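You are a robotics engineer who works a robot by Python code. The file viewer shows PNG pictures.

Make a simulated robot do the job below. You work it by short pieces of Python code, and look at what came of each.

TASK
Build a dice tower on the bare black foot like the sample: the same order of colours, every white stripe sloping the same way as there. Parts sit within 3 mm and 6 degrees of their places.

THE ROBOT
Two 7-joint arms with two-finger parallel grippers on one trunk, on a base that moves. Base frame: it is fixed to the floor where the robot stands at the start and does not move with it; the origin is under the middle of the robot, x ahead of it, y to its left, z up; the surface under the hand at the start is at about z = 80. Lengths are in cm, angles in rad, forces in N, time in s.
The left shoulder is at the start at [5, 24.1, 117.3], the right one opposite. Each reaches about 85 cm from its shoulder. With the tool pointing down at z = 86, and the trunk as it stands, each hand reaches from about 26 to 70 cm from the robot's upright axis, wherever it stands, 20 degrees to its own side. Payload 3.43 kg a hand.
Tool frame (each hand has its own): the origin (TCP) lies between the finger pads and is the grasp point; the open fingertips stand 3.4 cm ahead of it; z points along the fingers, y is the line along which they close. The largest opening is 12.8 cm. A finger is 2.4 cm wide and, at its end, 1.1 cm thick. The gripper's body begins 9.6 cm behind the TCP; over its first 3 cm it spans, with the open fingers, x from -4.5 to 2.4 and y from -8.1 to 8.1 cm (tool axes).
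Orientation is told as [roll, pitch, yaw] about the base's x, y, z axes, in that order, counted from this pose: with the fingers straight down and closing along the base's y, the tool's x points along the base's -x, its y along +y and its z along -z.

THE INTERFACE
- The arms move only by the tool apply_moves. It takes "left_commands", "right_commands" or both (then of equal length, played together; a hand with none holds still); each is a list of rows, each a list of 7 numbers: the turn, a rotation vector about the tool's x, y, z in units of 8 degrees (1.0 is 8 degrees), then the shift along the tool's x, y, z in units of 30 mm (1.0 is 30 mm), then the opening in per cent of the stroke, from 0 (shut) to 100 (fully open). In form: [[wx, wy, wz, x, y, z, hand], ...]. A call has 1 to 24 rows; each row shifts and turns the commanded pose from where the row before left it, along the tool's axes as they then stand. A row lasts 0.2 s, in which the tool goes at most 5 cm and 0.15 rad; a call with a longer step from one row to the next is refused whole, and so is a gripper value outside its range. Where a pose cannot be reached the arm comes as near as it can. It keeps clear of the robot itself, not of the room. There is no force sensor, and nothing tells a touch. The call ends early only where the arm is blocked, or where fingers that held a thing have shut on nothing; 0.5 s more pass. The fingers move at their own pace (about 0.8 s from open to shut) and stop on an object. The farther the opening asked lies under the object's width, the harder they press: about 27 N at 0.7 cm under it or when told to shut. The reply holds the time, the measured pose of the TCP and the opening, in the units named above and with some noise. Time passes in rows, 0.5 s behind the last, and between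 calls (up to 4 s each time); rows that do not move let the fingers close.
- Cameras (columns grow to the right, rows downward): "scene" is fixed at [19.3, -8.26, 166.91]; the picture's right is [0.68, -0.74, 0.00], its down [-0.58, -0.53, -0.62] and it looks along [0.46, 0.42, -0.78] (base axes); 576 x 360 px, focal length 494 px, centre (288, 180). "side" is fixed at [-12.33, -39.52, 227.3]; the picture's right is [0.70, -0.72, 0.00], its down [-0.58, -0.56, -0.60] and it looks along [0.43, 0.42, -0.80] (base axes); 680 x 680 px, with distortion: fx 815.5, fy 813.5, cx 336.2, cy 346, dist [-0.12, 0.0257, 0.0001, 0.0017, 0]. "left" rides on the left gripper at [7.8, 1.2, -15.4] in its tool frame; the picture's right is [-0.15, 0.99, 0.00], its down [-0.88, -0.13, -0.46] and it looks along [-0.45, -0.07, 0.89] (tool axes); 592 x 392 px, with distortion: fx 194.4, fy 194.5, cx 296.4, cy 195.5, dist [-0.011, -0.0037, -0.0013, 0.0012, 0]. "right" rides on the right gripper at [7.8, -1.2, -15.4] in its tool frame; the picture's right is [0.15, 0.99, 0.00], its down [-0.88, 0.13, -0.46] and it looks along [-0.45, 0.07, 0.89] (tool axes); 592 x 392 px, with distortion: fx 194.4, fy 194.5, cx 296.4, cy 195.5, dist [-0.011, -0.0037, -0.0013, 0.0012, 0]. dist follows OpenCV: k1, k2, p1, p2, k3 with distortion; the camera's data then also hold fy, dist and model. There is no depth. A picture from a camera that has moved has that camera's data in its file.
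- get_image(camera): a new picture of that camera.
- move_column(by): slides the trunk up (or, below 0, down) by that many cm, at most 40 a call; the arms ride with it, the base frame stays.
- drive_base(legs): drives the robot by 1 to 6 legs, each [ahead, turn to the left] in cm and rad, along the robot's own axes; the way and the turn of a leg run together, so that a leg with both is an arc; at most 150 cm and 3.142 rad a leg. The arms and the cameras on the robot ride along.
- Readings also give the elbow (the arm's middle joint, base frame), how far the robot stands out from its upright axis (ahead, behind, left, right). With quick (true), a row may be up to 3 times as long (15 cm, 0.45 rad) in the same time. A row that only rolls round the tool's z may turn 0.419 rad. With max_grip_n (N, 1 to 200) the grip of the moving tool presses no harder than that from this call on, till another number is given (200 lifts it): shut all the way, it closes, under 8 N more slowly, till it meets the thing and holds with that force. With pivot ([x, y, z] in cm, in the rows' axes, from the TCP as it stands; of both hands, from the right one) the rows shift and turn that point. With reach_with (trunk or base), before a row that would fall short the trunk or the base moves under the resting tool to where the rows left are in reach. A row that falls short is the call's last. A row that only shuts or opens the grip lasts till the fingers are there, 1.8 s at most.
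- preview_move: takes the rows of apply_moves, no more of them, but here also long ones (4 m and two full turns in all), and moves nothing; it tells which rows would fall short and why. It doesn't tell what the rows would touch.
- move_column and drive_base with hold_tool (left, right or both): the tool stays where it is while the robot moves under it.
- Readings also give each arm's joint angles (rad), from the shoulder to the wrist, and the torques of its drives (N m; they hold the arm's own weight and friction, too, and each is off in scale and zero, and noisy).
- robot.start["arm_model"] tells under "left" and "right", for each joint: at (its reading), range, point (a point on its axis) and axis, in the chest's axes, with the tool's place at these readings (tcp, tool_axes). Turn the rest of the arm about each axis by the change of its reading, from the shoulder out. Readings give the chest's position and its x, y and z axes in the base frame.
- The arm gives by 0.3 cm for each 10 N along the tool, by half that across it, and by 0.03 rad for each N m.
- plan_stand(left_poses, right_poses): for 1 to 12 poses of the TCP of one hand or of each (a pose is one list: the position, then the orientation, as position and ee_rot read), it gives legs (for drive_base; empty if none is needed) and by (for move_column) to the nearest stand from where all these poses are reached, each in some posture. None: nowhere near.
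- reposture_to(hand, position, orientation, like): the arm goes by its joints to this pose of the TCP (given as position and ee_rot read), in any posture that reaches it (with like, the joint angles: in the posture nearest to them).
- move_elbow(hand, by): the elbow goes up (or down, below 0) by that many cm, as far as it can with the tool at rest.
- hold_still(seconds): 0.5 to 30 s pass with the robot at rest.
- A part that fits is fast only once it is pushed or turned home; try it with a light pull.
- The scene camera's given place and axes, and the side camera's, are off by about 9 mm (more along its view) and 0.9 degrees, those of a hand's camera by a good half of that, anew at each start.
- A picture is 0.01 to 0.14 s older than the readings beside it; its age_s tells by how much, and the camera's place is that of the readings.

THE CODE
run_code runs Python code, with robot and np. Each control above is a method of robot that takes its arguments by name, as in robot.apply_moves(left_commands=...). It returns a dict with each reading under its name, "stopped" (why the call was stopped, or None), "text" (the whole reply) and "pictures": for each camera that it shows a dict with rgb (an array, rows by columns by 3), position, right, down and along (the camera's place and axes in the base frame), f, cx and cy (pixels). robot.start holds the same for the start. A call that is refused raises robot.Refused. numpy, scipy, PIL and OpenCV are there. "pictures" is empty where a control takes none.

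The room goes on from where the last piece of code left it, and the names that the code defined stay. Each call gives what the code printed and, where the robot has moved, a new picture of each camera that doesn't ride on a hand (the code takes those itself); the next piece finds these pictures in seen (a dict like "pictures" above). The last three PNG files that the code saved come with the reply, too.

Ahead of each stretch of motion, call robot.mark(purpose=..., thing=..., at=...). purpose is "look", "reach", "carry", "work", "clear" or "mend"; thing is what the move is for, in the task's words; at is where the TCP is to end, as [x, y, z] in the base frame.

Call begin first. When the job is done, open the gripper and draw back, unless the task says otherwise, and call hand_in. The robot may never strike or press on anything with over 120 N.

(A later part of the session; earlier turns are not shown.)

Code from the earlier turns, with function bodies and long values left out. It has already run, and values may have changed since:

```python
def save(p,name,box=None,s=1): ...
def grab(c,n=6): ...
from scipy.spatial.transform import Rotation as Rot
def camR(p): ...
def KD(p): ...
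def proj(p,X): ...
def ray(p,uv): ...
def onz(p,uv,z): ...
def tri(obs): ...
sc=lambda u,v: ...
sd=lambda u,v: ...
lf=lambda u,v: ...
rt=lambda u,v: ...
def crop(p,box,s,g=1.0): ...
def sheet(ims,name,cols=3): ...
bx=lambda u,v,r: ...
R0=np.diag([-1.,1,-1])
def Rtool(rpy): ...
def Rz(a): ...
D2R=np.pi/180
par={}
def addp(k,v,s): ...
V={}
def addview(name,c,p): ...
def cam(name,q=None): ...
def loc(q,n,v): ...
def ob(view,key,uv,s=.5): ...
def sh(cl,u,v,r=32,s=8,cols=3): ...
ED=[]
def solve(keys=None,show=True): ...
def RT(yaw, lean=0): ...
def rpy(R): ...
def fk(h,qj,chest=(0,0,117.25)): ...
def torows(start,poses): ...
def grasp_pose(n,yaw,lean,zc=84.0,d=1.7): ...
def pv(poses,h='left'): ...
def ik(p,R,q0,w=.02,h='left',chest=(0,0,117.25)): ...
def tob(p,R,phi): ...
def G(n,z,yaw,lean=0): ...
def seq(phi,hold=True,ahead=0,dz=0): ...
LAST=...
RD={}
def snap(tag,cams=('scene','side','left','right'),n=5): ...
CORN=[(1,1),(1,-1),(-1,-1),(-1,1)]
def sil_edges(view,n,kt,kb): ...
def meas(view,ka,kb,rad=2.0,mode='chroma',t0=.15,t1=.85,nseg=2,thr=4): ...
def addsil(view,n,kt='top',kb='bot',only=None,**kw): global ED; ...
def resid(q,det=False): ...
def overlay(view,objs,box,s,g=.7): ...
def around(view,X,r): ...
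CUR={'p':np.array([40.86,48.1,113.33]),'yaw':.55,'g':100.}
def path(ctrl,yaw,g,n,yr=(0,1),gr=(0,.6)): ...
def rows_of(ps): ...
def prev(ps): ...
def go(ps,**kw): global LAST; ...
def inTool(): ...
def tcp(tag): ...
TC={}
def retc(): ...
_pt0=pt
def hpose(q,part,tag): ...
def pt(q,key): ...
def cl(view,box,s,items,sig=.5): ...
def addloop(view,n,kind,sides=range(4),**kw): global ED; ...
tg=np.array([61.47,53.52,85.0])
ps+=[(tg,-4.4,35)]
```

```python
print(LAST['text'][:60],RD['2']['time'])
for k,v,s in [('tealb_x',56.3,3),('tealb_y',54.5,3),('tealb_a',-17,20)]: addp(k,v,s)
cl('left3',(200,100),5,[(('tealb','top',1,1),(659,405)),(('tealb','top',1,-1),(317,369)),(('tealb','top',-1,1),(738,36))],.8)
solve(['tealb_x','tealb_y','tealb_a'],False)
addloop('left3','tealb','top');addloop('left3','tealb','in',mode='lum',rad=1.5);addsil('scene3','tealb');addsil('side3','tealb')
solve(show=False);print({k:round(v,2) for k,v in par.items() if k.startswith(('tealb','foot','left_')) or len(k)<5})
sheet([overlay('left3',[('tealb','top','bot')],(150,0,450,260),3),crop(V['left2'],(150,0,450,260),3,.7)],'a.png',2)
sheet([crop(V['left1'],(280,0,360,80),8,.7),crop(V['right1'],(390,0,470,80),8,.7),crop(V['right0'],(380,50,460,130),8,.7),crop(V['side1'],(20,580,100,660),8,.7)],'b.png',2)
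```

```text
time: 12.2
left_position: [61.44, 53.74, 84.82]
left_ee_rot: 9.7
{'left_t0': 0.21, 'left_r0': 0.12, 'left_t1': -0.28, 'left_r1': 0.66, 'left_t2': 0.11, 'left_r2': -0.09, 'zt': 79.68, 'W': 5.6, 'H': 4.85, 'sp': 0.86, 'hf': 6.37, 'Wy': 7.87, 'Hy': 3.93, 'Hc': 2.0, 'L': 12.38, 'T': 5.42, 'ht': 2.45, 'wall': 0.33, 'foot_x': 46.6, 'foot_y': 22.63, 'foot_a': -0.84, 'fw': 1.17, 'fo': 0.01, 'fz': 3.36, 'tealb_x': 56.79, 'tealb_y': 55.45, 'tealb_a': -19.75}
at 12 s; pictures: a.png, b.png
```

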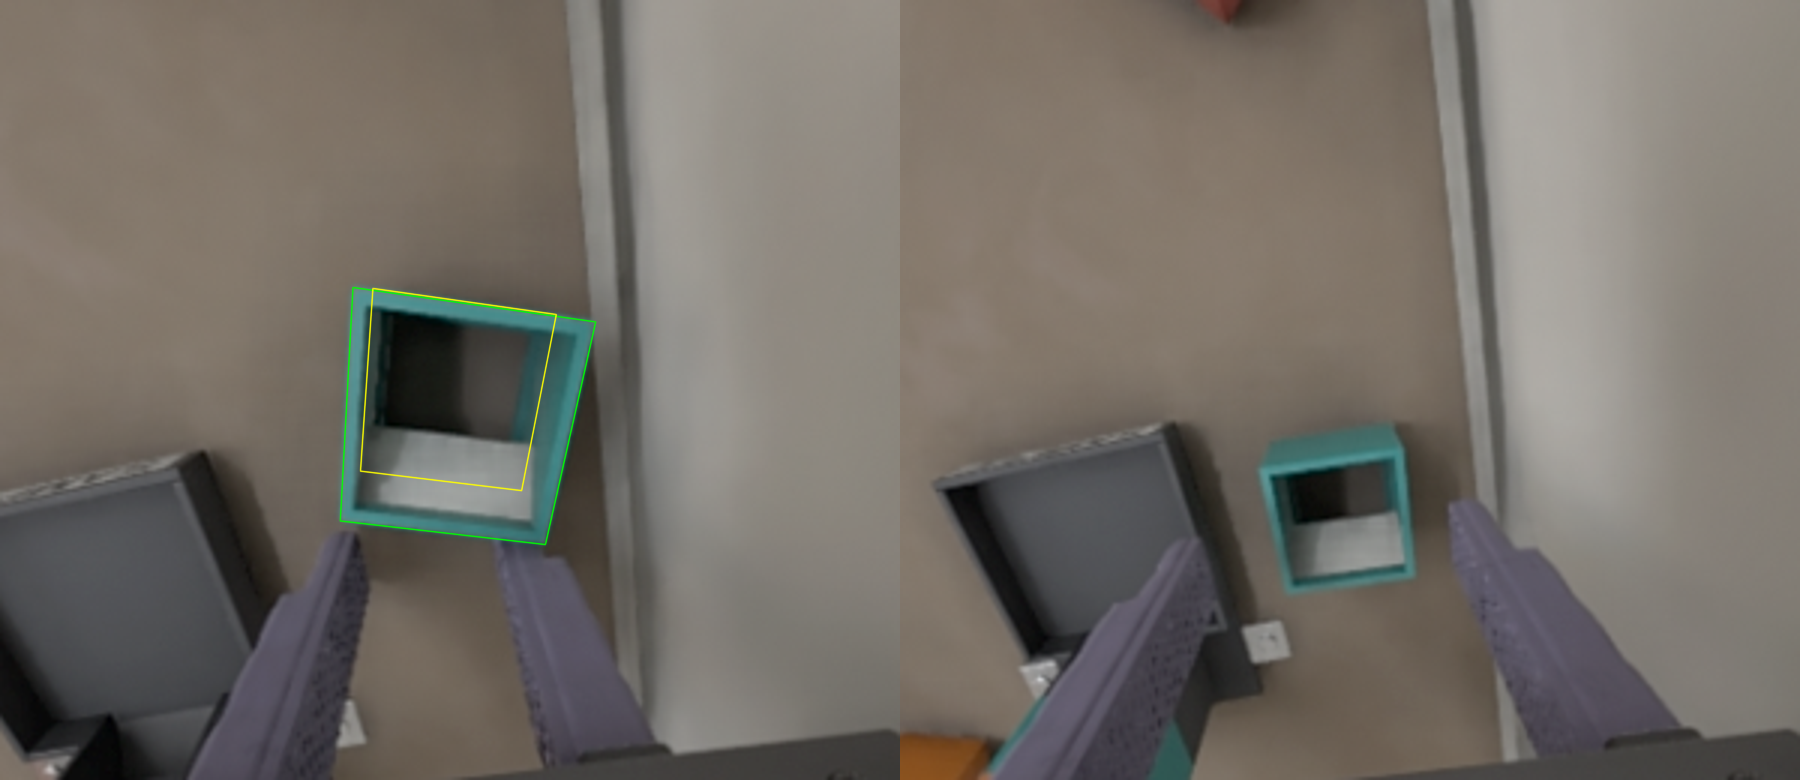

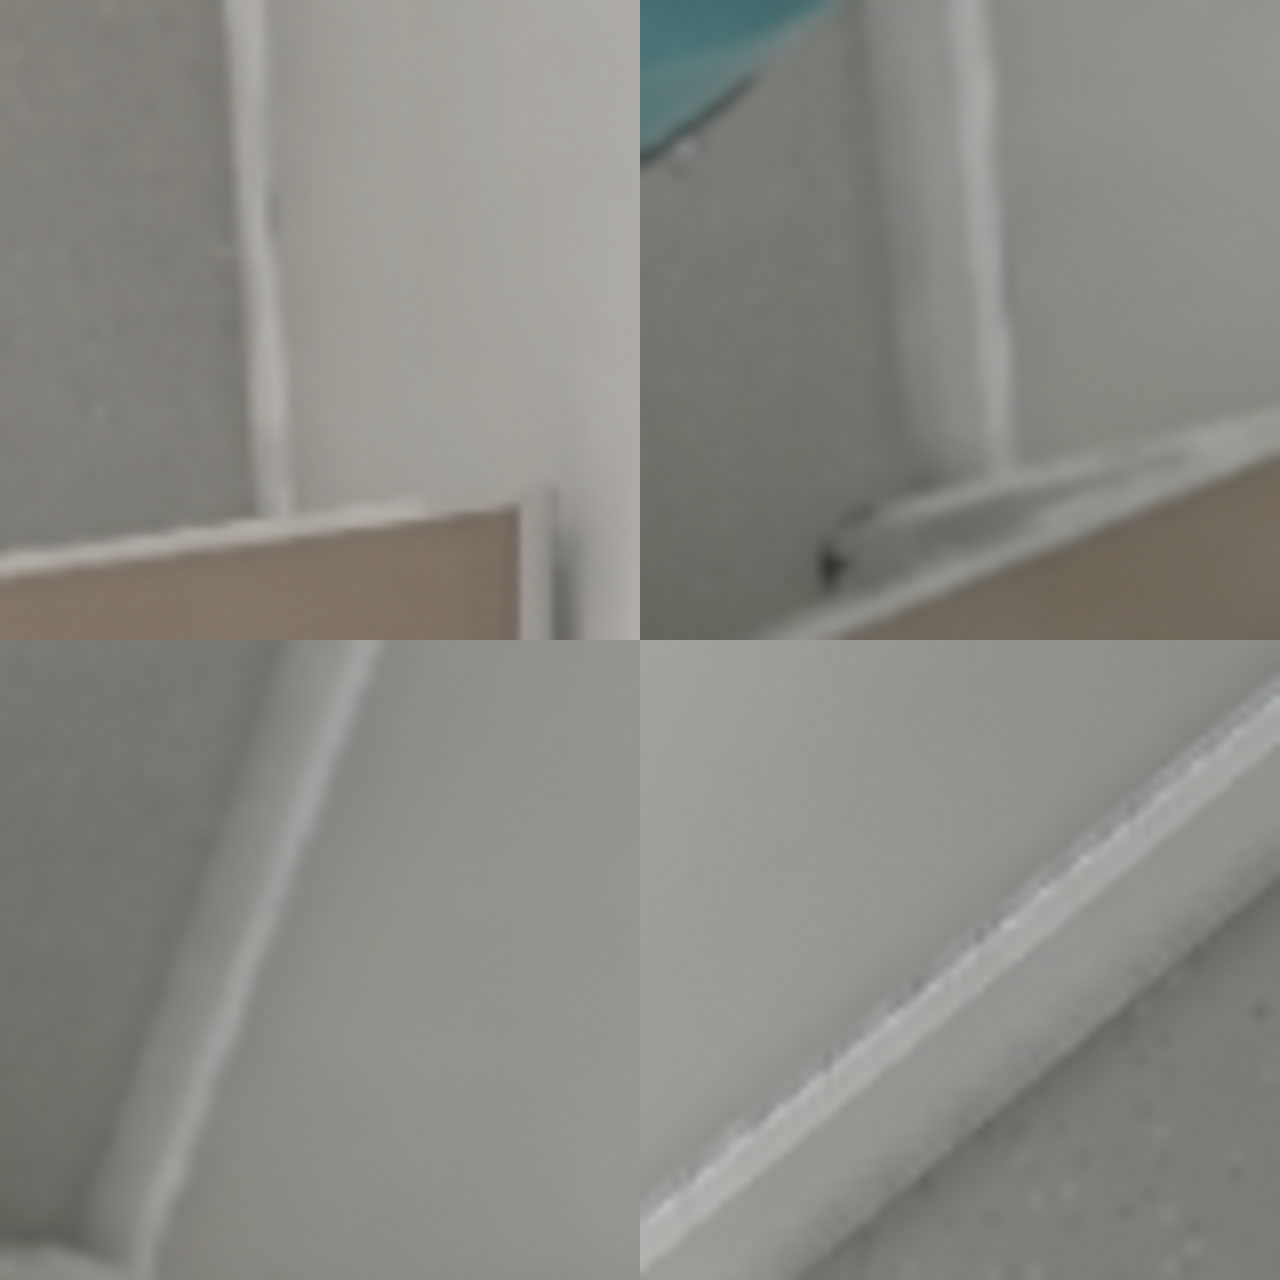

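```python
def uvs(b,l): return [(b[0]+u/8-.5,b[1]+v/8-.5) for u,v in l]
for v,b,bot,top in [('left1',(280,0),[(224,20),(258,500)],[(266,20),(295,500)]),('right1',(390,0),[(222,40),(268,440)],[(345,20),(380,450)]),('right0',(380,50),[(280,10),(85,580)],[(382,10),(158,600)]),('side1',(20,580),[(630,245),(190,620)],[(630,38),(10,570)])]:
    print(v,'floor',onz(cam(v),uvs(b,bot),0)[:,:2].round(1).tolist(),'top8',onz(cam(v),uvs(b,top),8)[:,:2].round(1).tolist(),'top10',onz(cam(v),uvs(b,top),10)[:,:2].round(1).tolist())
print(RD['2']['stands out'],RD['3']['stands out'])
```

```text
left1 floor [[-8.3, 61.5], [17.1, 61.3]] top8 [[-5.4, 63.2], [18.4, 62.9]] top10 [[-4.7, 63.0], [18.6, 62.7]]
right1 floor [[5.2, 62.1], [28.0, 61.9]] top8 [[7.9, 64.6], [30.9, 64.1]] top10 [[8.1, 63.4], [30.7, 62.9]]
right0 floor [[-8.4, 61.8], [28.9, 61.3]] top8 [[-7.4, 64.6], [29.2, 63.5]] top10 [[-6.9, 63.5], [29.1, 62.5]]
side1 floor [[-5.7, 62.2], [-25.1, 62.4]] top8 [[-1.5, 64.6], [-28.2, 64.5]] top10 [[-1.6, 63.7], [-28.0, 63.5]]
[40.3, 28.0, 83.8, 31.6] [40.3, 28.0, 84.5, 31.6]
at 12 s; pictures: none, as the robot has not moved
```

```python
CUR['p']=TC['3'][0].copy()
a=par['tealb_a'];Lp=lambda x,y:np.r_[loc(par,'tealb',(x,y,0))[:2],85.0]
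robot.mark(purpose='mend',thing='teal part (grip it anew where it now stands)',at=Lp(0,-1.2).tolist())
ok=go(path([Lp(4.75,-1.0)],a,75,4,gr=(.2,.5)))
if ok and LAST['left_gripper_width']>9.2:
    go(path([Lp(3.5,-1.2),Lp(0,-1.2)],a,75,5))
snap('4',('scene','left'));retc();print(TC['4'][0],rpy(TC['4'][1])/D2R)
overlay('left4',[('tealb','top','bot')],(200,100,400,280),5).save('a.png')
```

```text
cmd [60.93 52.91 85.  ] -19.75 | got [60.79, 52.74, 85.0] [  0.11   0.   -19.65] w 9.54 stop None 
  elbow [33.45, 44.29, 117.32] q [0.717, 1.618, -1.171, 0.894, 1.89, -1.244, -0.571] tau [3.7, 11.2, 4.4, -1.31, 0.05, -0.14, 0.07] chest [-0.03, -0.0, 117.28]
cmd [56.39 54.32 85.  ] -19.75 | got [56.29, 54.09, 84.98] [  0.23  -0.11 -19.54] w 9.54 stop None 
  elbow [30.3, 45.59, 121.24] q [0.665, 1.785, -1.326, 1.096, 2.061, -1.094, -0.586] tau [2.35, 11.11, 4.58, -1.85, 0.06, -0.16, -0.01] chest [-0.03, -0.0, 117.28]
[56.25 54.14 85.  ] [  0.33  -0.1  -19.62]
at 15 s; pictures: scene, side, a.png
```

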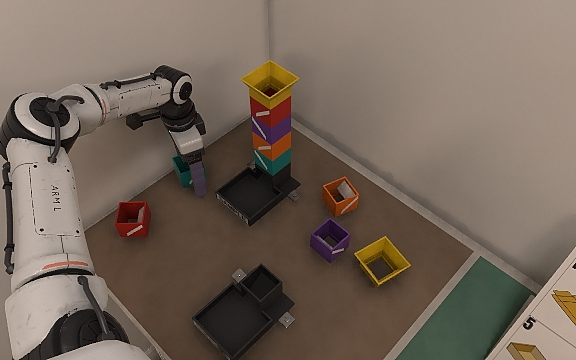

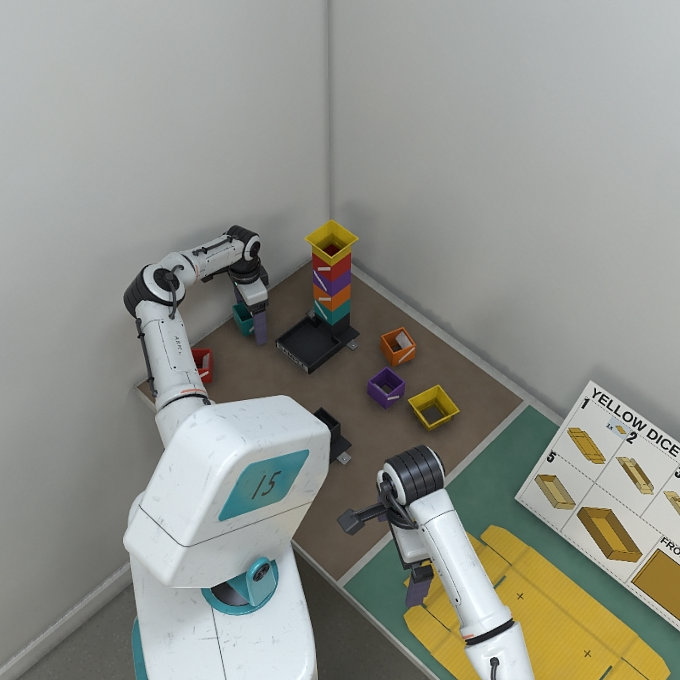

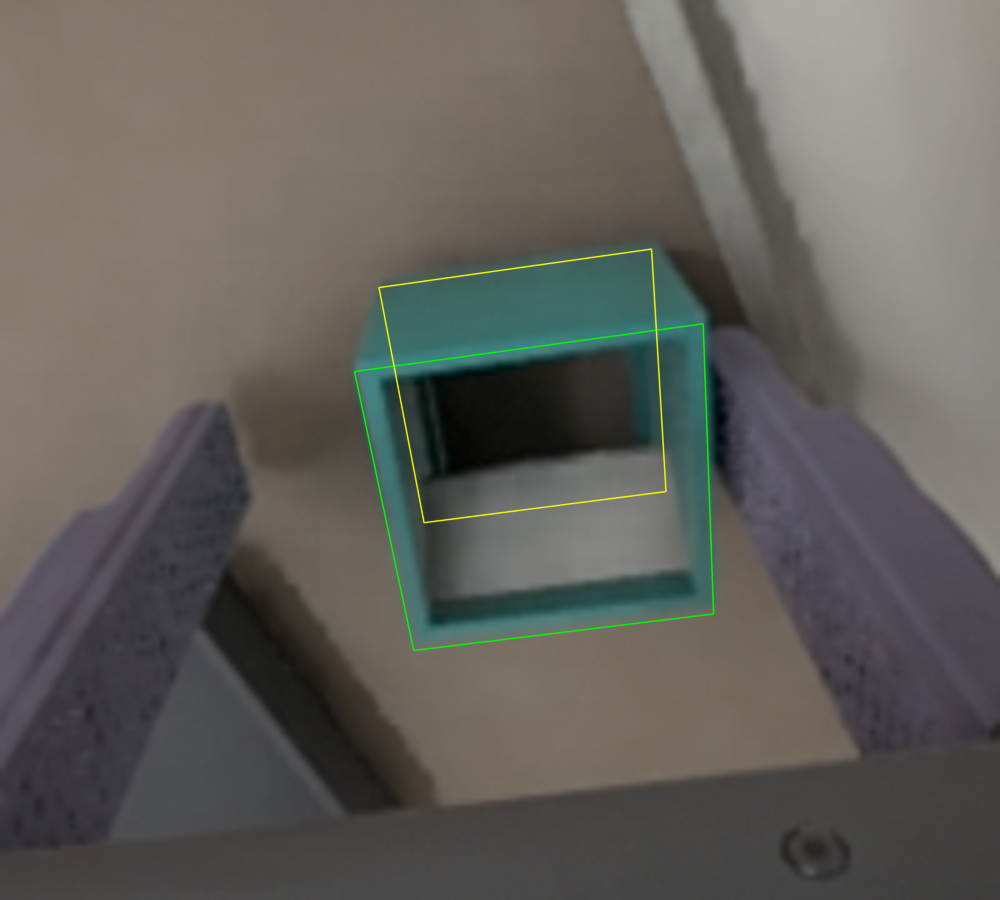

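```python
CUR['p']=np.array([56.32,54.15,85.0])
go([(CUR['p'],CUR['yaw'],30)],max_grip_n=18)
snap('5',('scene','left'));retc();print(TC['5'][0],rpy(TC['5'][1])/D2R)
def addheld(part,z=.4):
    for a_,v,s in [('x',0,.5),('y',0,.05),('z',z,.3),('wx',0,.3),('wy',0,1.5),('wz',0,.4)]: addp(f'h{part}_{a_}',v,s)
addheld('teal')
overlay('left5',[('teal:5','top','bot')],(200,100,400,280),5).save('a.png')
```

```text
cmd [56.32 54.15 85.  ] -19.75 | got [56.28, 54.1, 84.99] [  0.17  -0.17 -19.48] w 5.5 stop None 
  elbow [30.3, 45.59, 121.24] q [0.665, 1.785, -1.326, 1.096, 2.063, -1.096, -0.586] tau [2.32, 11.34, 4.61, -1.99, -0.01, -0.09, -0.03] chest [-0.03, -0.0, 117.28]
[56.25 54.14 85.  ] [  0.26  -0.09 -19.56]
at 17 s; pictures: scene, side, a.png
```

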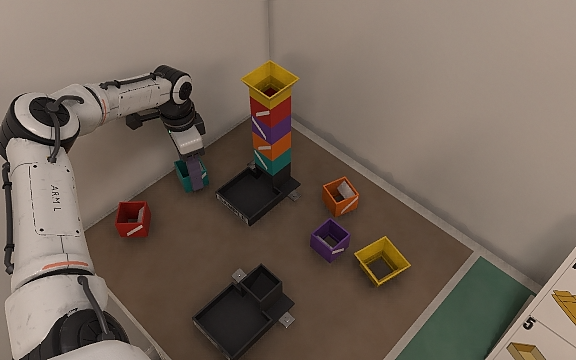

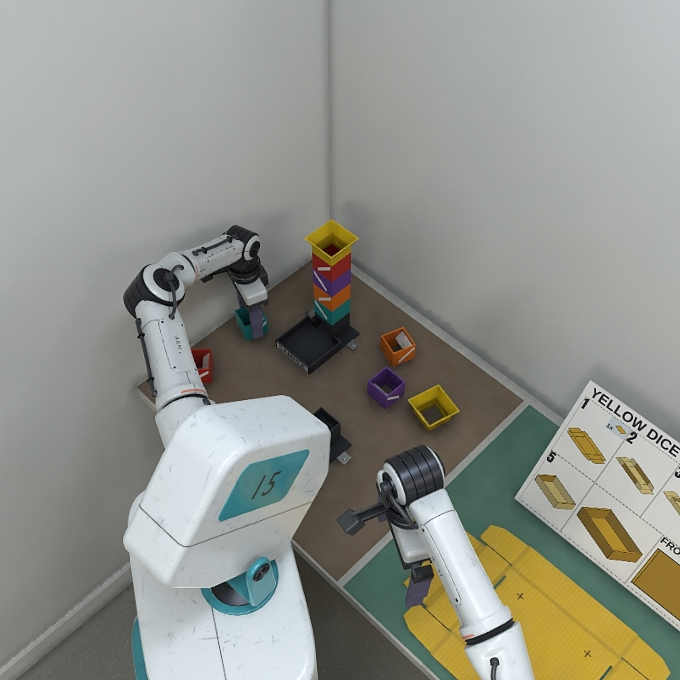

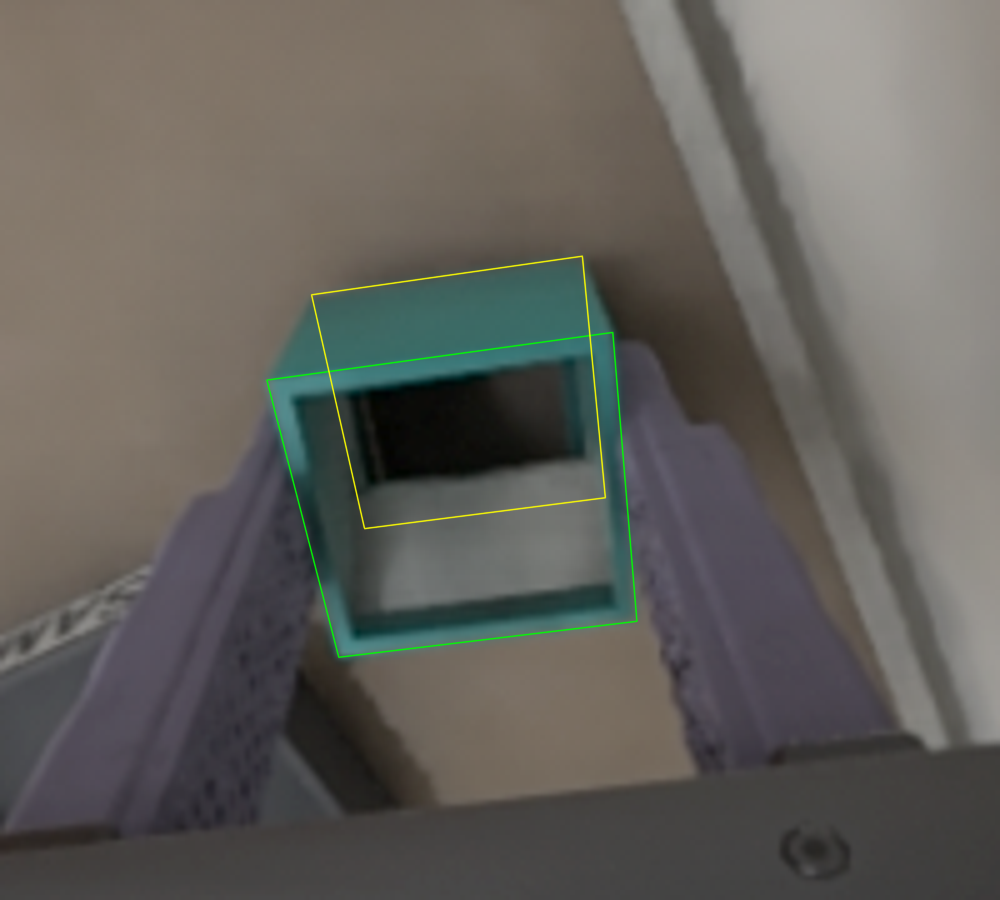

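```python
tg=np.array([46.6,22.63,95.0])
ps=path([[56.2,53.6,97],[47.5,28,99],tg],89.15,30,20,yr=(.08,.97))
print(np.abs(np.array(rows_of(ps))).max(0))
robot.mark(purpose='carry',thing='teal part onto the black foot',at=[46.6,22.63,90.5])
go(ps)
snap('6');retc();print(TC['6'][0],rpy(TC['6'][1])/D2R)
def look(tag,objs,z,name='a.png'):
    sheet([overlay('left'+tag,objs,(235,125,345,245),6,.55)]+[overlay(c+tag,objs,around(c+tag,[46.6,22.6,z],45),8,.55) for c in('scene','side','right')],name,2)
look('6',[('teal:6','top','bot'),('foot',0,None)],90)
```

```text
[ 0.    0.    0.99  0.76  0.7   0.49 30.  ]
cmd [46.6  22.63 95.  ] 89.15 | got [46.68, 22.68, 94.76] [ 0.17 -0.11 89.15] w 5.5 stop None 
  elbow [28.92, 40.25, 134.92] q [0.152, 2.199, -0.517, 2.232, 1.939, -0.976, 2.426] tau [4.7, 8.71, 4.04, -0.97, 0.07, 0.09, 0.02] chest [-0.02, -0.0, 117.28]
[46.73 22.54 94.82] [ 0.17 -0.11 89.06]
at 21 s; pictures: scene, side, a.png
```

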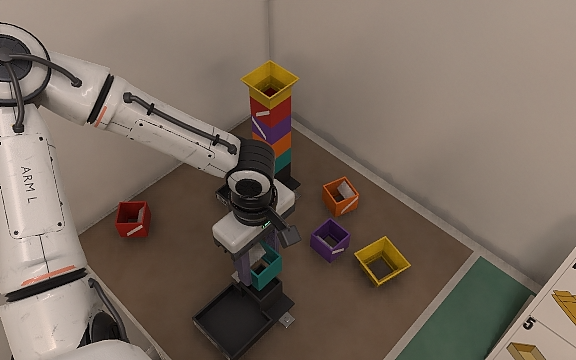

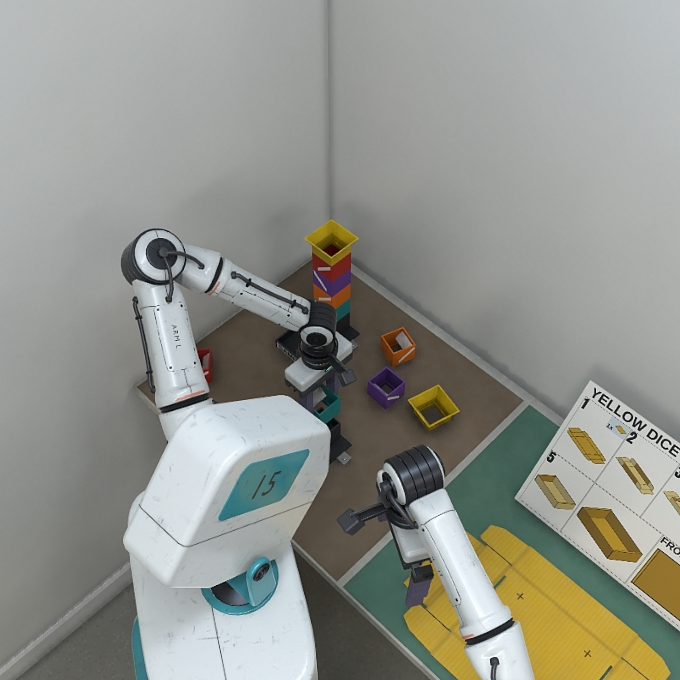

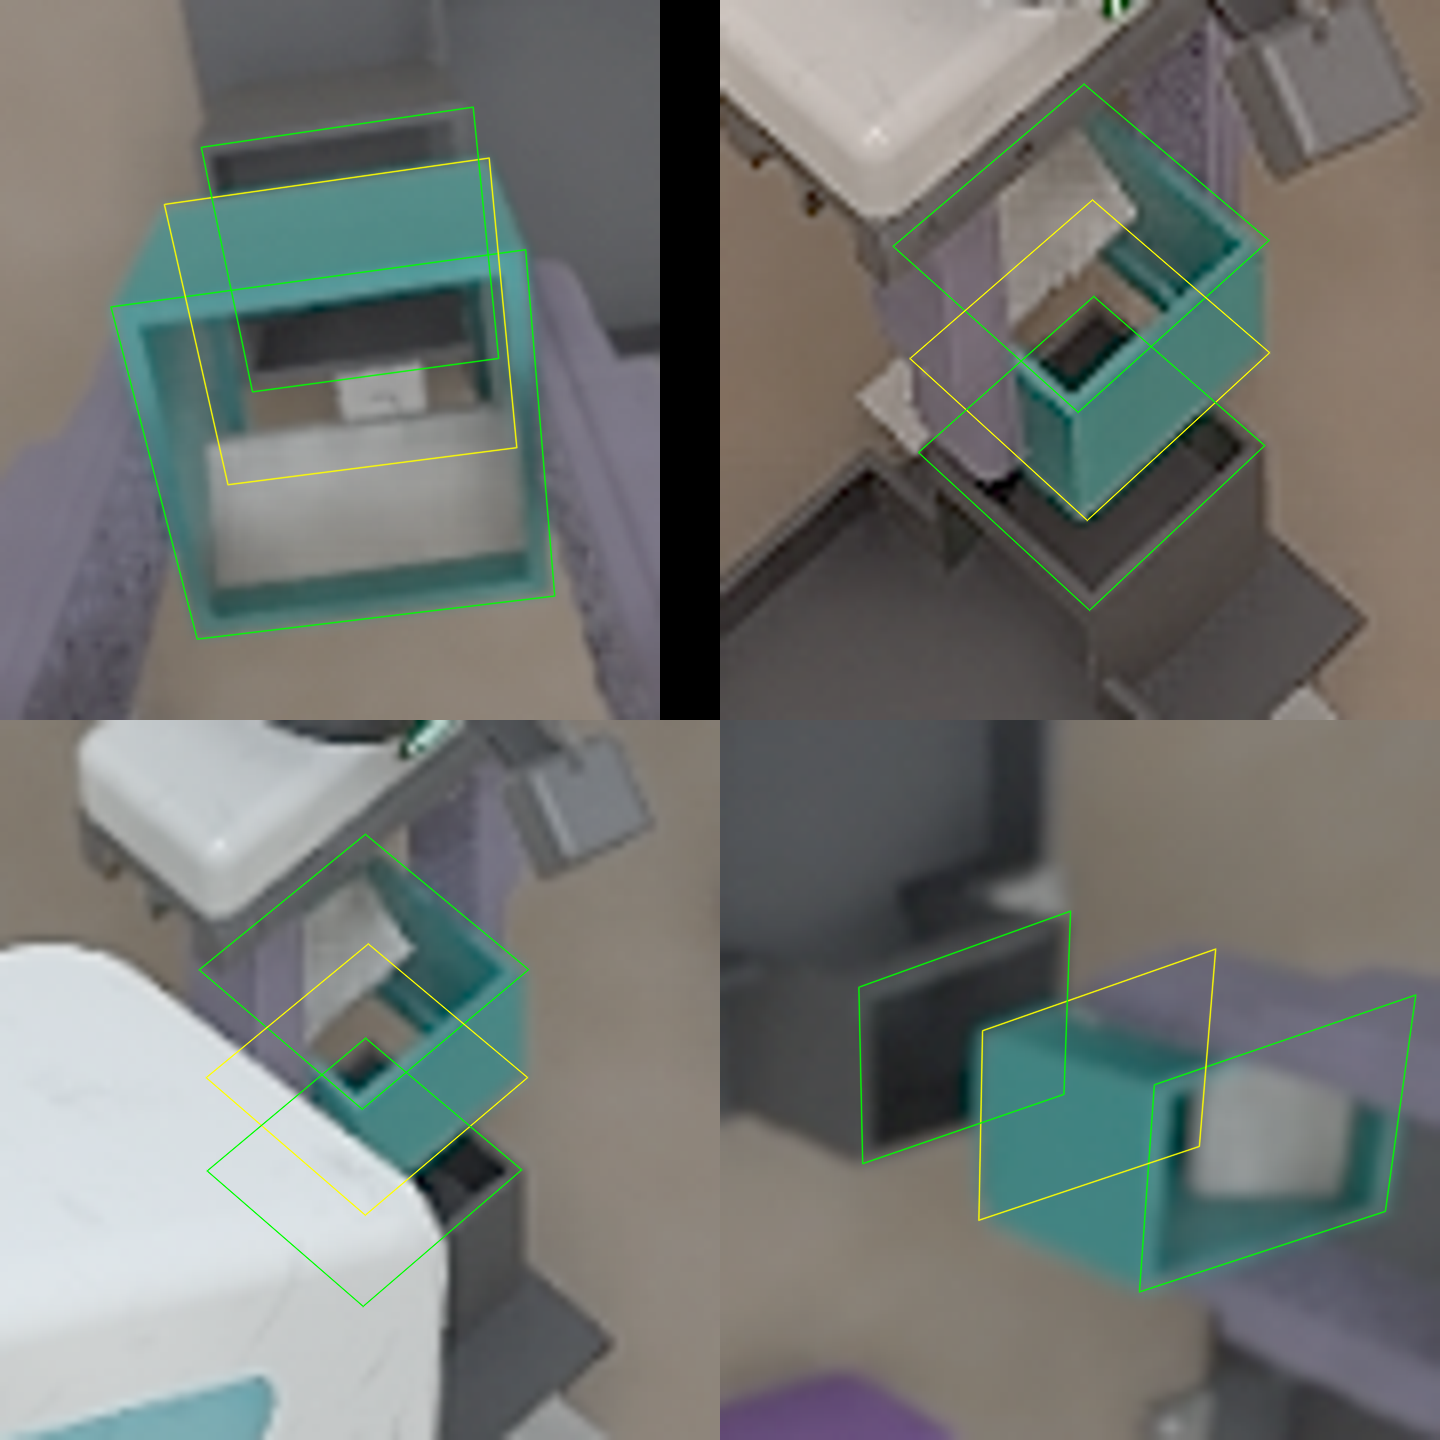

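```python
def E(view,n,kind,i,**kw):
    global ED
    ED+=meas(view,(n,kind,*CORN[i]),(n,kind,*CORN[(i+1)%4]),**kw)
def heldleft(part,tag):
    n=f'{part}:{tag}';v='left'+tag
    addloop(v,n,'top',[0,1,3]);addloop(v,n,'in',mode='lum',rad=1.5);addloop(v,n,'bot',[2])
heldleft('teal','6')
addloop('left4','tealb','top',[0,1]);addloop('left4','tealb','in',mode='lum',rad=1.8);addloop('left4','tealb','bot',[2])
E('left6','foot','i0',1,mode='lum',rad=1.5);E('left6','foot','i0',3,mode='lum',rad=1.5,t0=.25,t1=.85);E('left6','foot',0,3,mode='lum',rad=1.8,t0=.35,t1=.6,nseg=1)
E('left6','foot','i0',0,mode='lum',rad=1.5,t0=.9,t1=.96,nseg=1);E('left6','foot','i0',2,mode='lum',rad=1.5,t0=.04,t1=.1,nseg=1)
addloop('scene1','foot','i0',mode='lum',rad=1.2);E('scene6','foot','i0',1,mode='lum',rad=1.2);E('scene6','foot','i0',2,mode='lum',rad=1.2,t1=.5)
for v in('scene6','side6'):
    E(v,'teal:6','in',2,mode='lum',rad=1.2);E(v,'teal:6','top',1,rad=1.8);E(v,'teal:6','bot',2,mode='lum',rad=1.8,t1=.85 if v[1]=='c' else .6)
    ED+=meas(v,('teal:6','top',-1,-1),('teal:6','bot',-1,-1))
E('scene6','teal:6','in',3,mode='lum',rad=1.2,t0=.05,t1=.25,nseg=1);E('scene6','teal:6','bot',3,rad=1.5,t0=.05,t1=.25,nseg=1)
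addloop('right6','foot','i0',[1,2],mode='lum',rad=1.5);addloop('right6','teal:6','in',[2],mode='lum',rad=1.5);ED+=meas('right6',('teal:6','top',-1,-1),('teal:6','bot',-1,-1));E('right6','teal:6','top',1)
ED=[e for e in ED if not(e[1][:2]==('purple','bot') and e[2][1]=='bot' and e[1][3]==-1 and e[2][3]==-1)]
solve()
def where(part,tag,h=None):
    p,R=hpose(par,part,tag);b=p+R@[0,0,-(h or par['H'])];print('shoulder centre',b,'rpy',Rot.from_matrix(R).as_euler('xyz')/D2R,'foot',par['foot_x'],par['foot_y'],par['foot_a'],par['zt']+par['hf']);return b
where('teal','6')
look('6',[('teal:6','top','bot'),('foot',0,'i0')],90)
```

```text
scene_t0 0.98±0.17; scene_r0 0.30±0.09; scene_t1 0.28±0.16; scene_r1 -0.10±0.09; scene_t2 -1.92±0.14; scene_r2 -0.36±0.07; side_t0 -0.30±0.28; side_r0 0.26±0.09; side_t1 0.90±0.28; side_r1 0.04±0.09; side_t2 0.14±0.23; side_r2 0.18±0.08; left_t0 0.22±0.04; left_r0 0.10±0.07; left_t1 -0.25±0.05; left_r1 0.66±0.07; left_t2 0.11±0.10; left_r2 -0.18±0.09; right_t0 -0.15±0.18; right_r0 0.04±0.16; right_t1 -0.03±0.19; right_r1 -0.36±0.17; right_t2 0.35±0.16; right_r2 0.32±0.11; zt 79.64±0.21; W 5.61±0.01; H 4.86±0.02; sp 0.85±0.18; hf 6.35±0.19; Wy 7.88±0.06; Hy 3.92±0.10; Hc 2.00±1.00; L 12.42±0.05; T 5.41±0.05; ht 2.50±0.21; wall 0.33±0.01; teal_x 61.49±0.04; teal_y 53.57±0.03; teal_a -4.26±0.29; red_x 39.94±0.04; red_y 53.37±0.04; red_a -44.37±0.43; orange_x 73.87±0.06; orange_y 25.60±0.05; orange_a -19.25±0.61; purple_x 63.91±0.05; purple_y 20.12±0.05; purple_a -2.21±0.70; yellow_x 66.66±0.10; yellow_y 9.42±0.07; yellow_a -15.60±0.55; samp_x 69.14±0.06; samp_y 41.16±0.07; samp_a -0.93±0.36; foot_x 46.72±0.04; foot_y 22.54±0.04; foot_a -0.88±0.25; fw 1.17±0.02; fo 0.02±0.03; fz 3.36±0.08; tealb_x 56.82±0.04; tealb_y 55.46±0.03; tealb_a -19.62±0.26;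 hteal_x 0.04±0.05; hteal_y 0.01±0.03; hteal_z 0.35±0.11; hteal_wx -0.03±0.27; hteal_wy -0.08±0.28; hteal_wz 0.07±0.29
scene0 pts rms 0.44 []
side0 pts rms 0.34 []
left0 pts rms 0.58 [(('orange', 'top', -1, 1), array([-1.1,  1.6]))]
left0 22 edges rms 0.24 []
right0 pts rms 0.62 [(('foot', 'tray', 0, -1), array([1.5, 1.8]))]
right0 22 edges rms 0.24 []
scene1 pts rms 0.28 []
scene1 61 edges rms 0.3 [(('teal', 'top', 1, -1), ('bot', 1, -1), -1.3), (('purple', 'top', 1, 1), ('top', 1, -1), -1.5)]
side1 pts rms 0.23 []
side1 50 edges rms 0.18 []
left1 pts rms 0.4 []
left1 22 edges rms 0.26 []
right1 12 edges rms 0.23 []
scene2 pts rms 0.22 []
side2 pts rms 0.3 []
left2 pts rms 0.25 []
left2 20 edges rms 0.21 []
scene3 9 edges rms 0.5 [(('tealb', 'bot', -1, 1), ('top', -1, 1), -1.2)]
side3 9 edges rms 0.22 []
left3 pts rms 0.36 []
left3 16 edges rms 0.1 []
left4 11 edges rms 0.15 []
scene6 14 edges rms 0.09 []
side6 8 edges rms 0.08 []
left6 20 edges rms 0.13 []
right6 10 edges rms 0.19 []
shoulder centre [46.71 22.6  90.31] rpy [ 0.14 -0.19 89.12] foot 46.71681469122039 22.54366780549929 -0.8776540801295758 85.99189536197264
at 21 s; pictures: a.png
```

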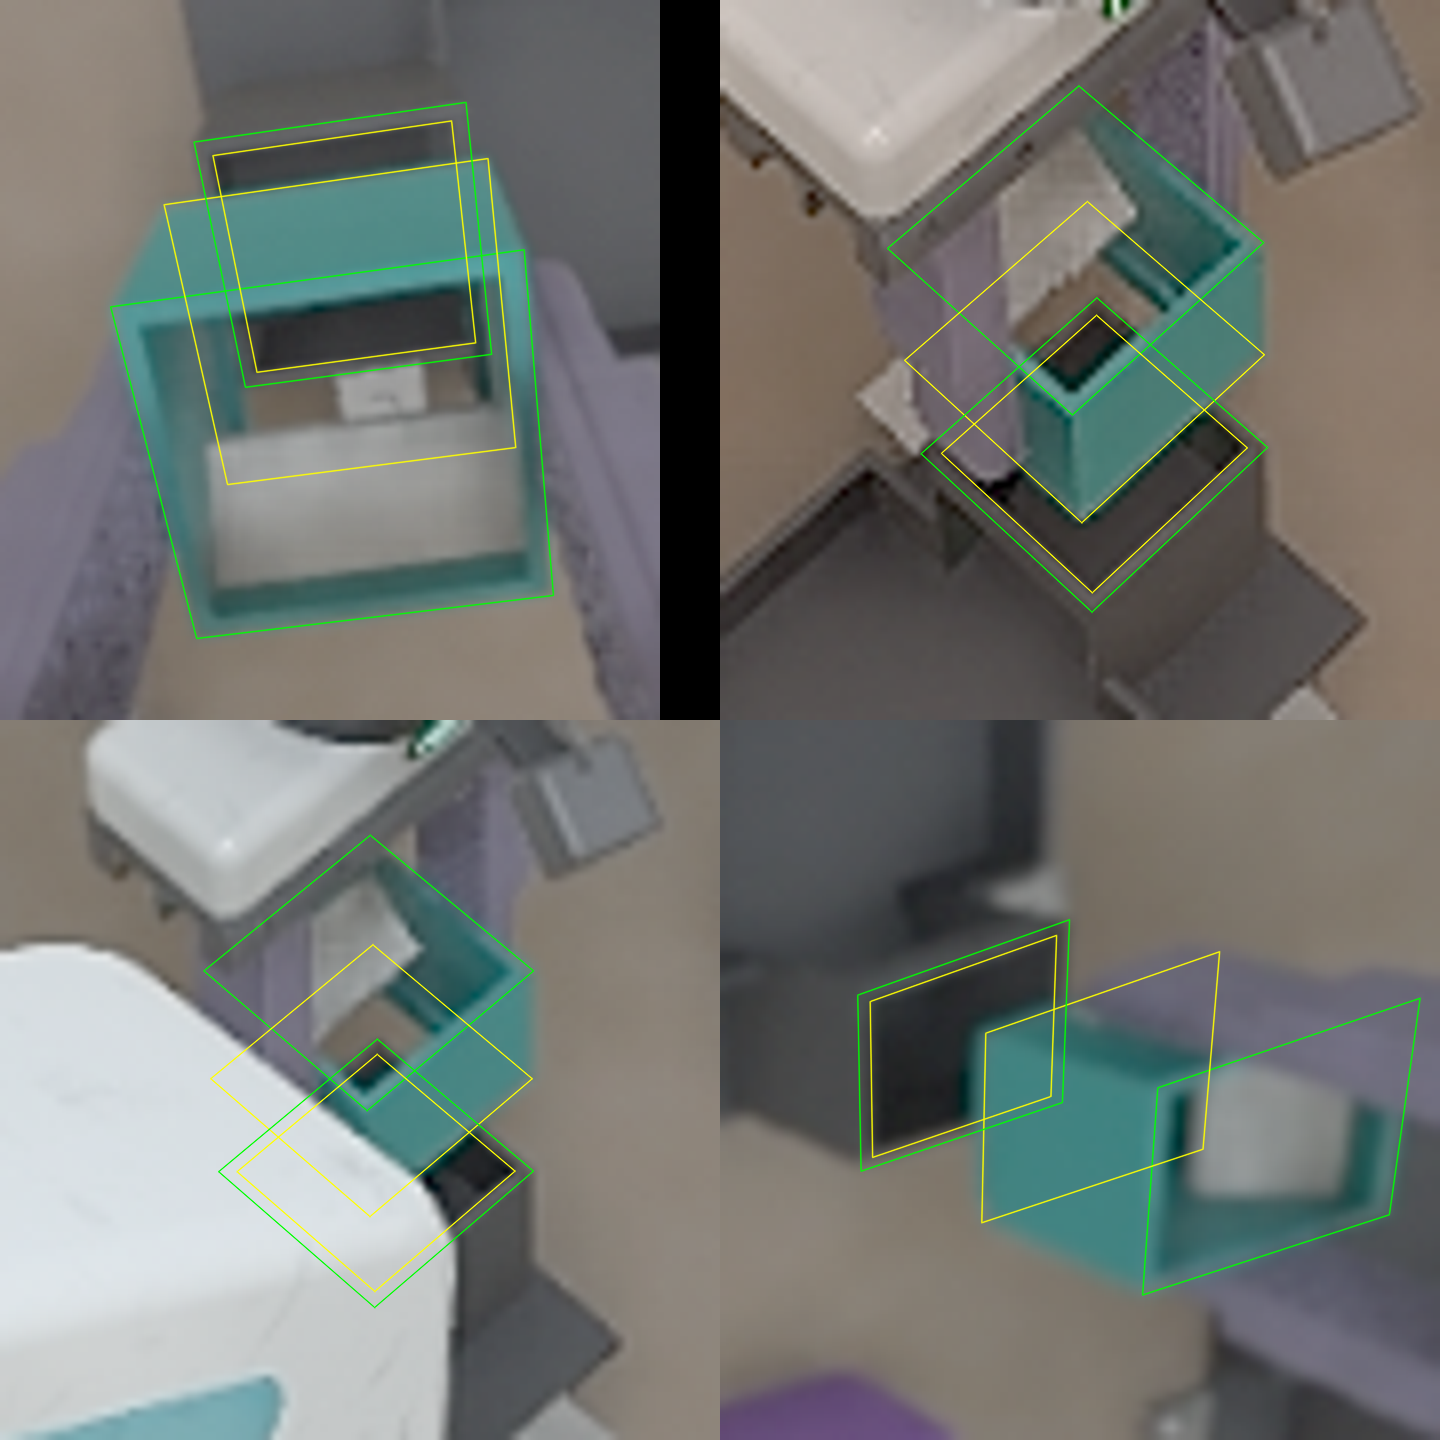

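```python
cnt=[6]
def quick(cams=('left',),n=1):
    cnt[0]+=1;t=str(cnt[0]);snap(t,cams,n);TC[t]=tcp_f(t);return t
TB=inTool()
def tcp_f(tag):
    t,B=TB;p=V['left'+tag];R=p['R'].T@B;return p['position']-R@t,R
F=lambda k:np.array([par['foot_x'],par['foot_y'],par['zt']+par['hf']+k*par['H']])
b=where('teal','6')
go(path([CUR['p']+F(0)+[0,0,1.5]-b],CUR['yaw'],30,4))
t=quick();b=where('teal',t)
if np.abs((b-F(0))[:2]).max()<.1:
    go(path([CUR['p']+(F(0)-b)*[.6,.6,1]],CUR['yaw'],30,5))
    t=quick(('left','scene','side','right'),4);where('teal',t)
    look(t,[('teal:'+t,'top','bot'),('foot',0,None)],88)
```

```text
shoulder centre [46.71 22.6  90.31] rpy [ 0.14 -0.19 89.12] foot 46.71681469122039 22.54366780549929 -0.8776540801295758 85.99189536197264
cmd [46.6  22.58 92.18] 89.15 | got [46.74, 22.76, 92.04] [ 0.23 -0.11 88.98] w 5.5 stop None 
  elbow [30.77, 40.47, 133.74] q [0.08, 2.152, -0.525, 2.229, 1.852, -0.918, 2.473] tau [4.62, 8.65, 4.02, -0.73, -0.01, 0.2, 0.1] chest [-0.02, -0.0, 117.28]
shoulder centre [46.61 22.59 87.53] rpy [ 0.16 -0.14 89.01] foot 46.71681469122039 22.54366780549929 -0.8776540801295758 85.99189536197264
at 22 s; pictures: scene, side
```

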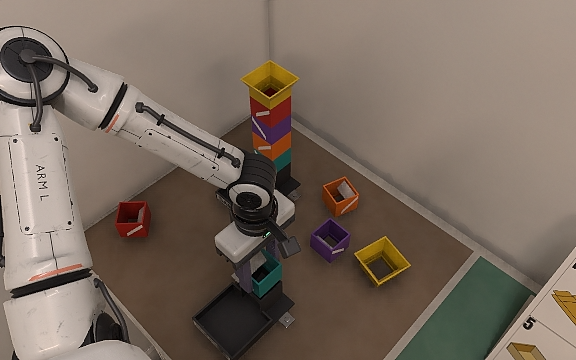

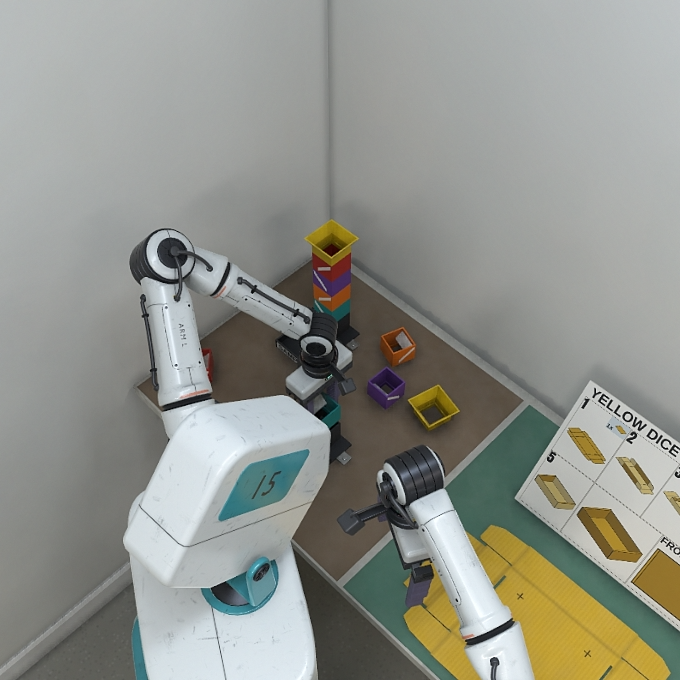

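```python
def seat(d,g=30,extra=0.):
    p0=CUR['p'].copy();d=np.array(d)-[0,0,extra]
    return go([(p0+d*[fx,fx,fz],CUR['yaw'],g) for fx,fz in [(.8,.12),(1,.3),(1,.55),(1,.8),(1,1)]])
seat(F(0)-b)
t=quick(('left','scene','side','right'),4);where('teal',t)
look(t,[('teal:'+t,'top','bot'),('foot',0,None)],88)
```

```text
cmd [46.71 22.53 90.64] 89.15 | got [46.7, 22.46, 90.67] [ 0.11 -0.11 88.98] w 5.5 stop None 
  elbow [31.64, 40.54, 132.54] q [0.037, 2.121, -0.52, 2.225, 1.801, -0.894, 2.505] tau [4.26, 8.11, 4.05, -1.46, -0.11, -0.01, 0.08] chest [-0.08, -0.02, 117.29]
shoulder centre [46.64 22.48 86.13] rpy [ 0.14 -0.14 89.06] foot 46.71681469122039 22.54366780549929 -0.8776540801295758 85.99189536197264
at 24 s; pictures: scene, side, a.png
```

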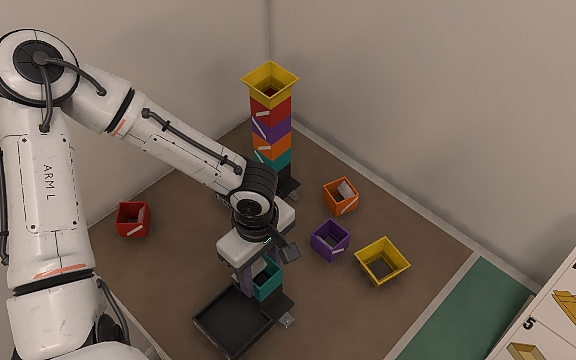

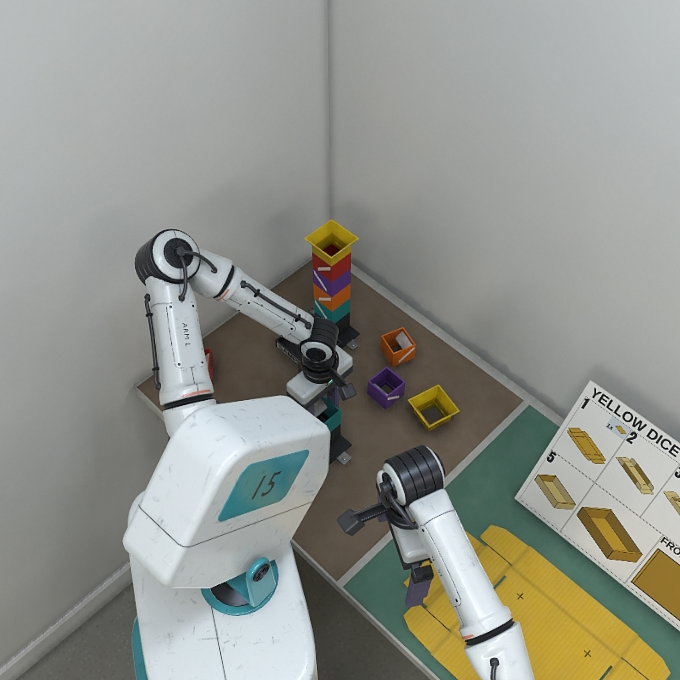

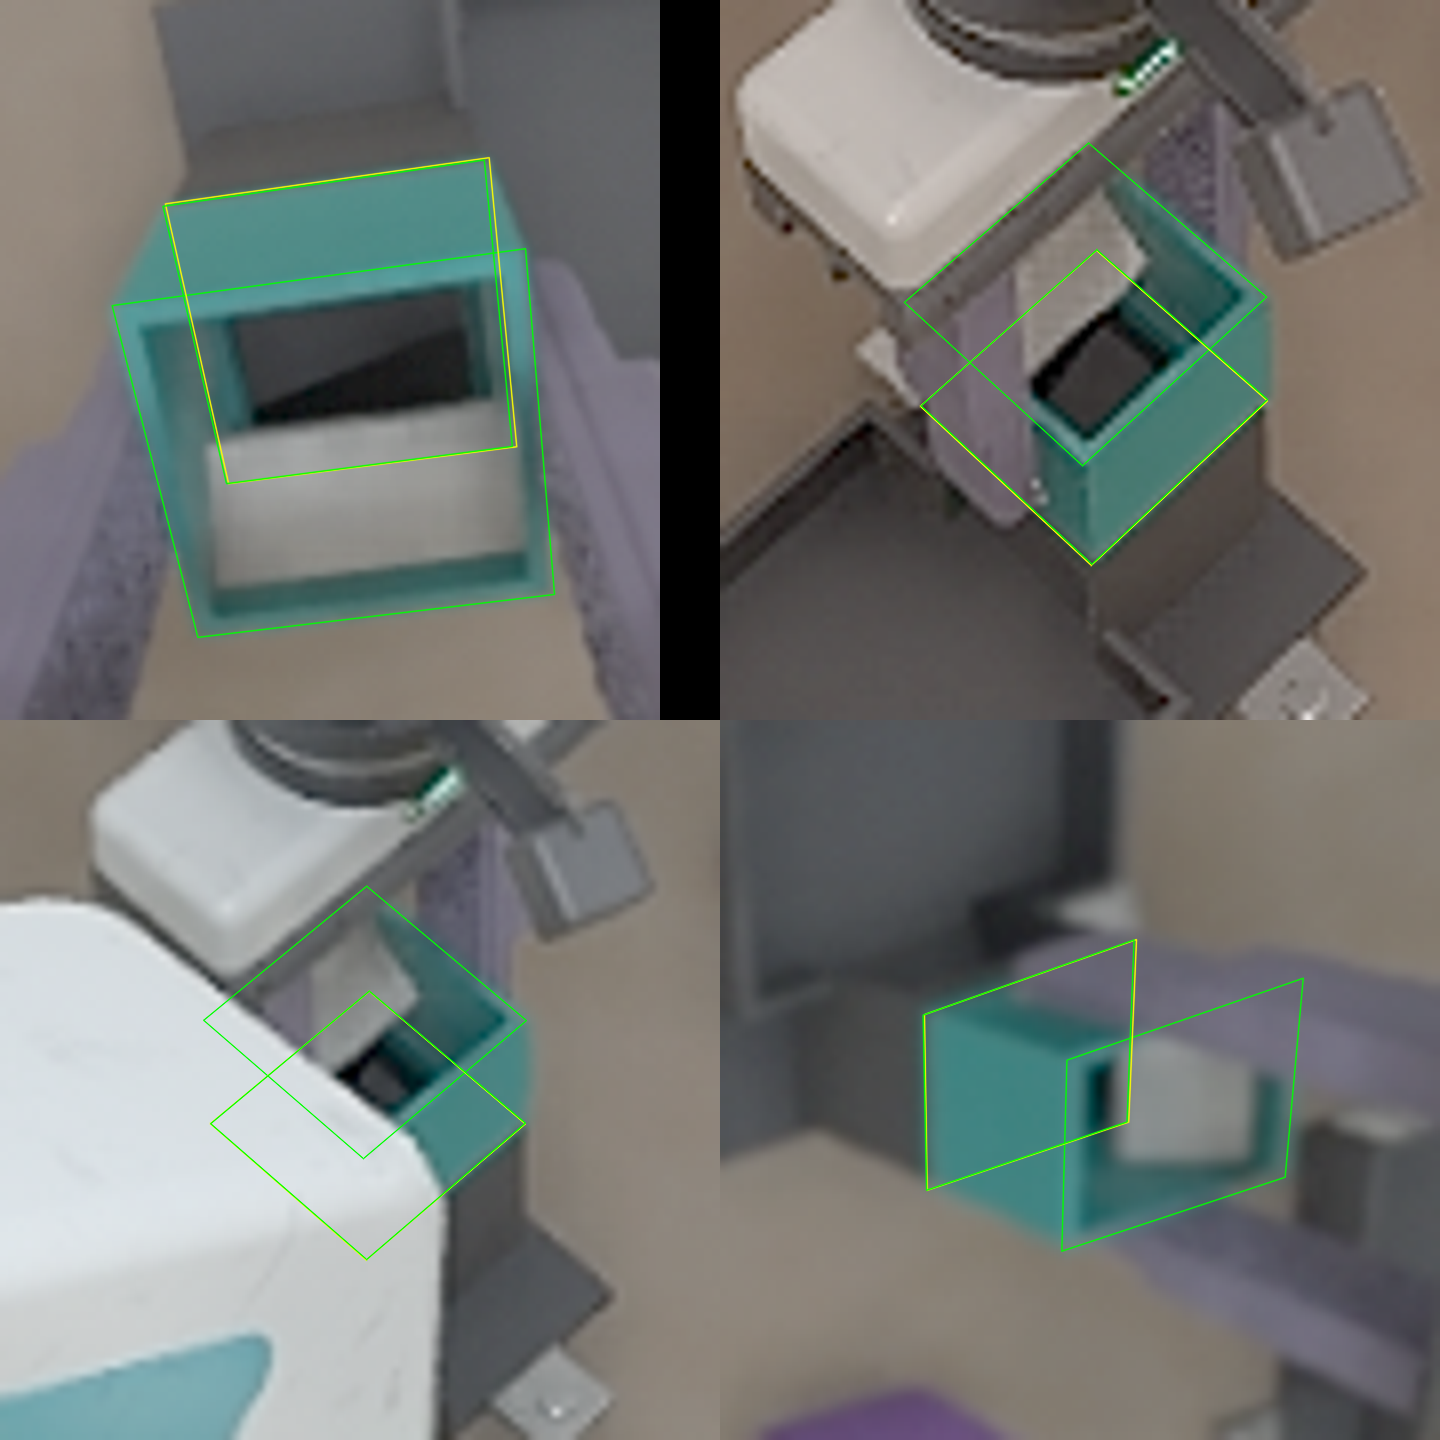

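```python
def force(r,r0):
    q=np.array(r['left_joint angles']);J=np.array([(fk('left',q+1e-4*np.eye(7)[i])[0][-1]-fk('left',q)[0][-1])/1e-4/100 for i in range(7)])
    return Rz(-.54)@np.linalg.lstsq(J,np.array(r['left_joint torques'])-r0['left_joint torques'],rcond=None)[0]
def slip(part,tag):
    n=f'{part}:{tag}';v='left'+tag;c=cam(v);o=[]
    for i in range(4):
        m_=meas(v,(n,'in',*CORN[i]),(n,'in',*CORN[(i+1)%4]),mode='lum',rad=1.8,nseg=1)
        o+=[round(float((x[4]-proj(c,pt(par,x[1])*(1-x[3])+pt(par,x[2])*x[3])[0])@x[5]),2) for x in m_] or [None]
    return o
print(force(LAST,RD['7']),slip('teal','7'),slip('teal',t))
robot.mark(purpose='work',thing='teal part (press it home on the foot)',at=[46.7,22.5,90.5])
go(path([CUR['p']-[0,0,.55]],CUR['yaw'],30,3))
t=quick(('left','scene'),3);where('teal',t);print(force(LAST,RD['7']),slip('teal',t))
```

```text
[ 1.76  0.02 -2.9 ] [-0.22, -0.37, 0.23, 0.37] [-0.27, -0.36, 0.23, 0.22]
cmd [46.71 22.53 90.09] 89.15 | got [46.7, 22.46, 90.67] [ 0.11 -0.11 88.98] w 5.5 stop None 
  elbow [31.64, 40.54, 132.54] q [0.033, 2.119, -0.518, 2.222, 1.799, -0.894, 2.505] tau [1.67, 5.49, 1.98, -0.93, -0.41, 1.19, 0.1] chest [-0.3, -0.04, 117.34]
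shoulder centre [46.65 22.47 86.14] rpy [ 0.1  -0.15 89.06] foot 46.71681469122039 22.54366780549929 -0.8776540801295758 85.99189536197264
[  4.17  -1.89 -17.28] [-0.28, -0.37, 0.23, 0.06]
at 25 s; pictures: scene, side
```

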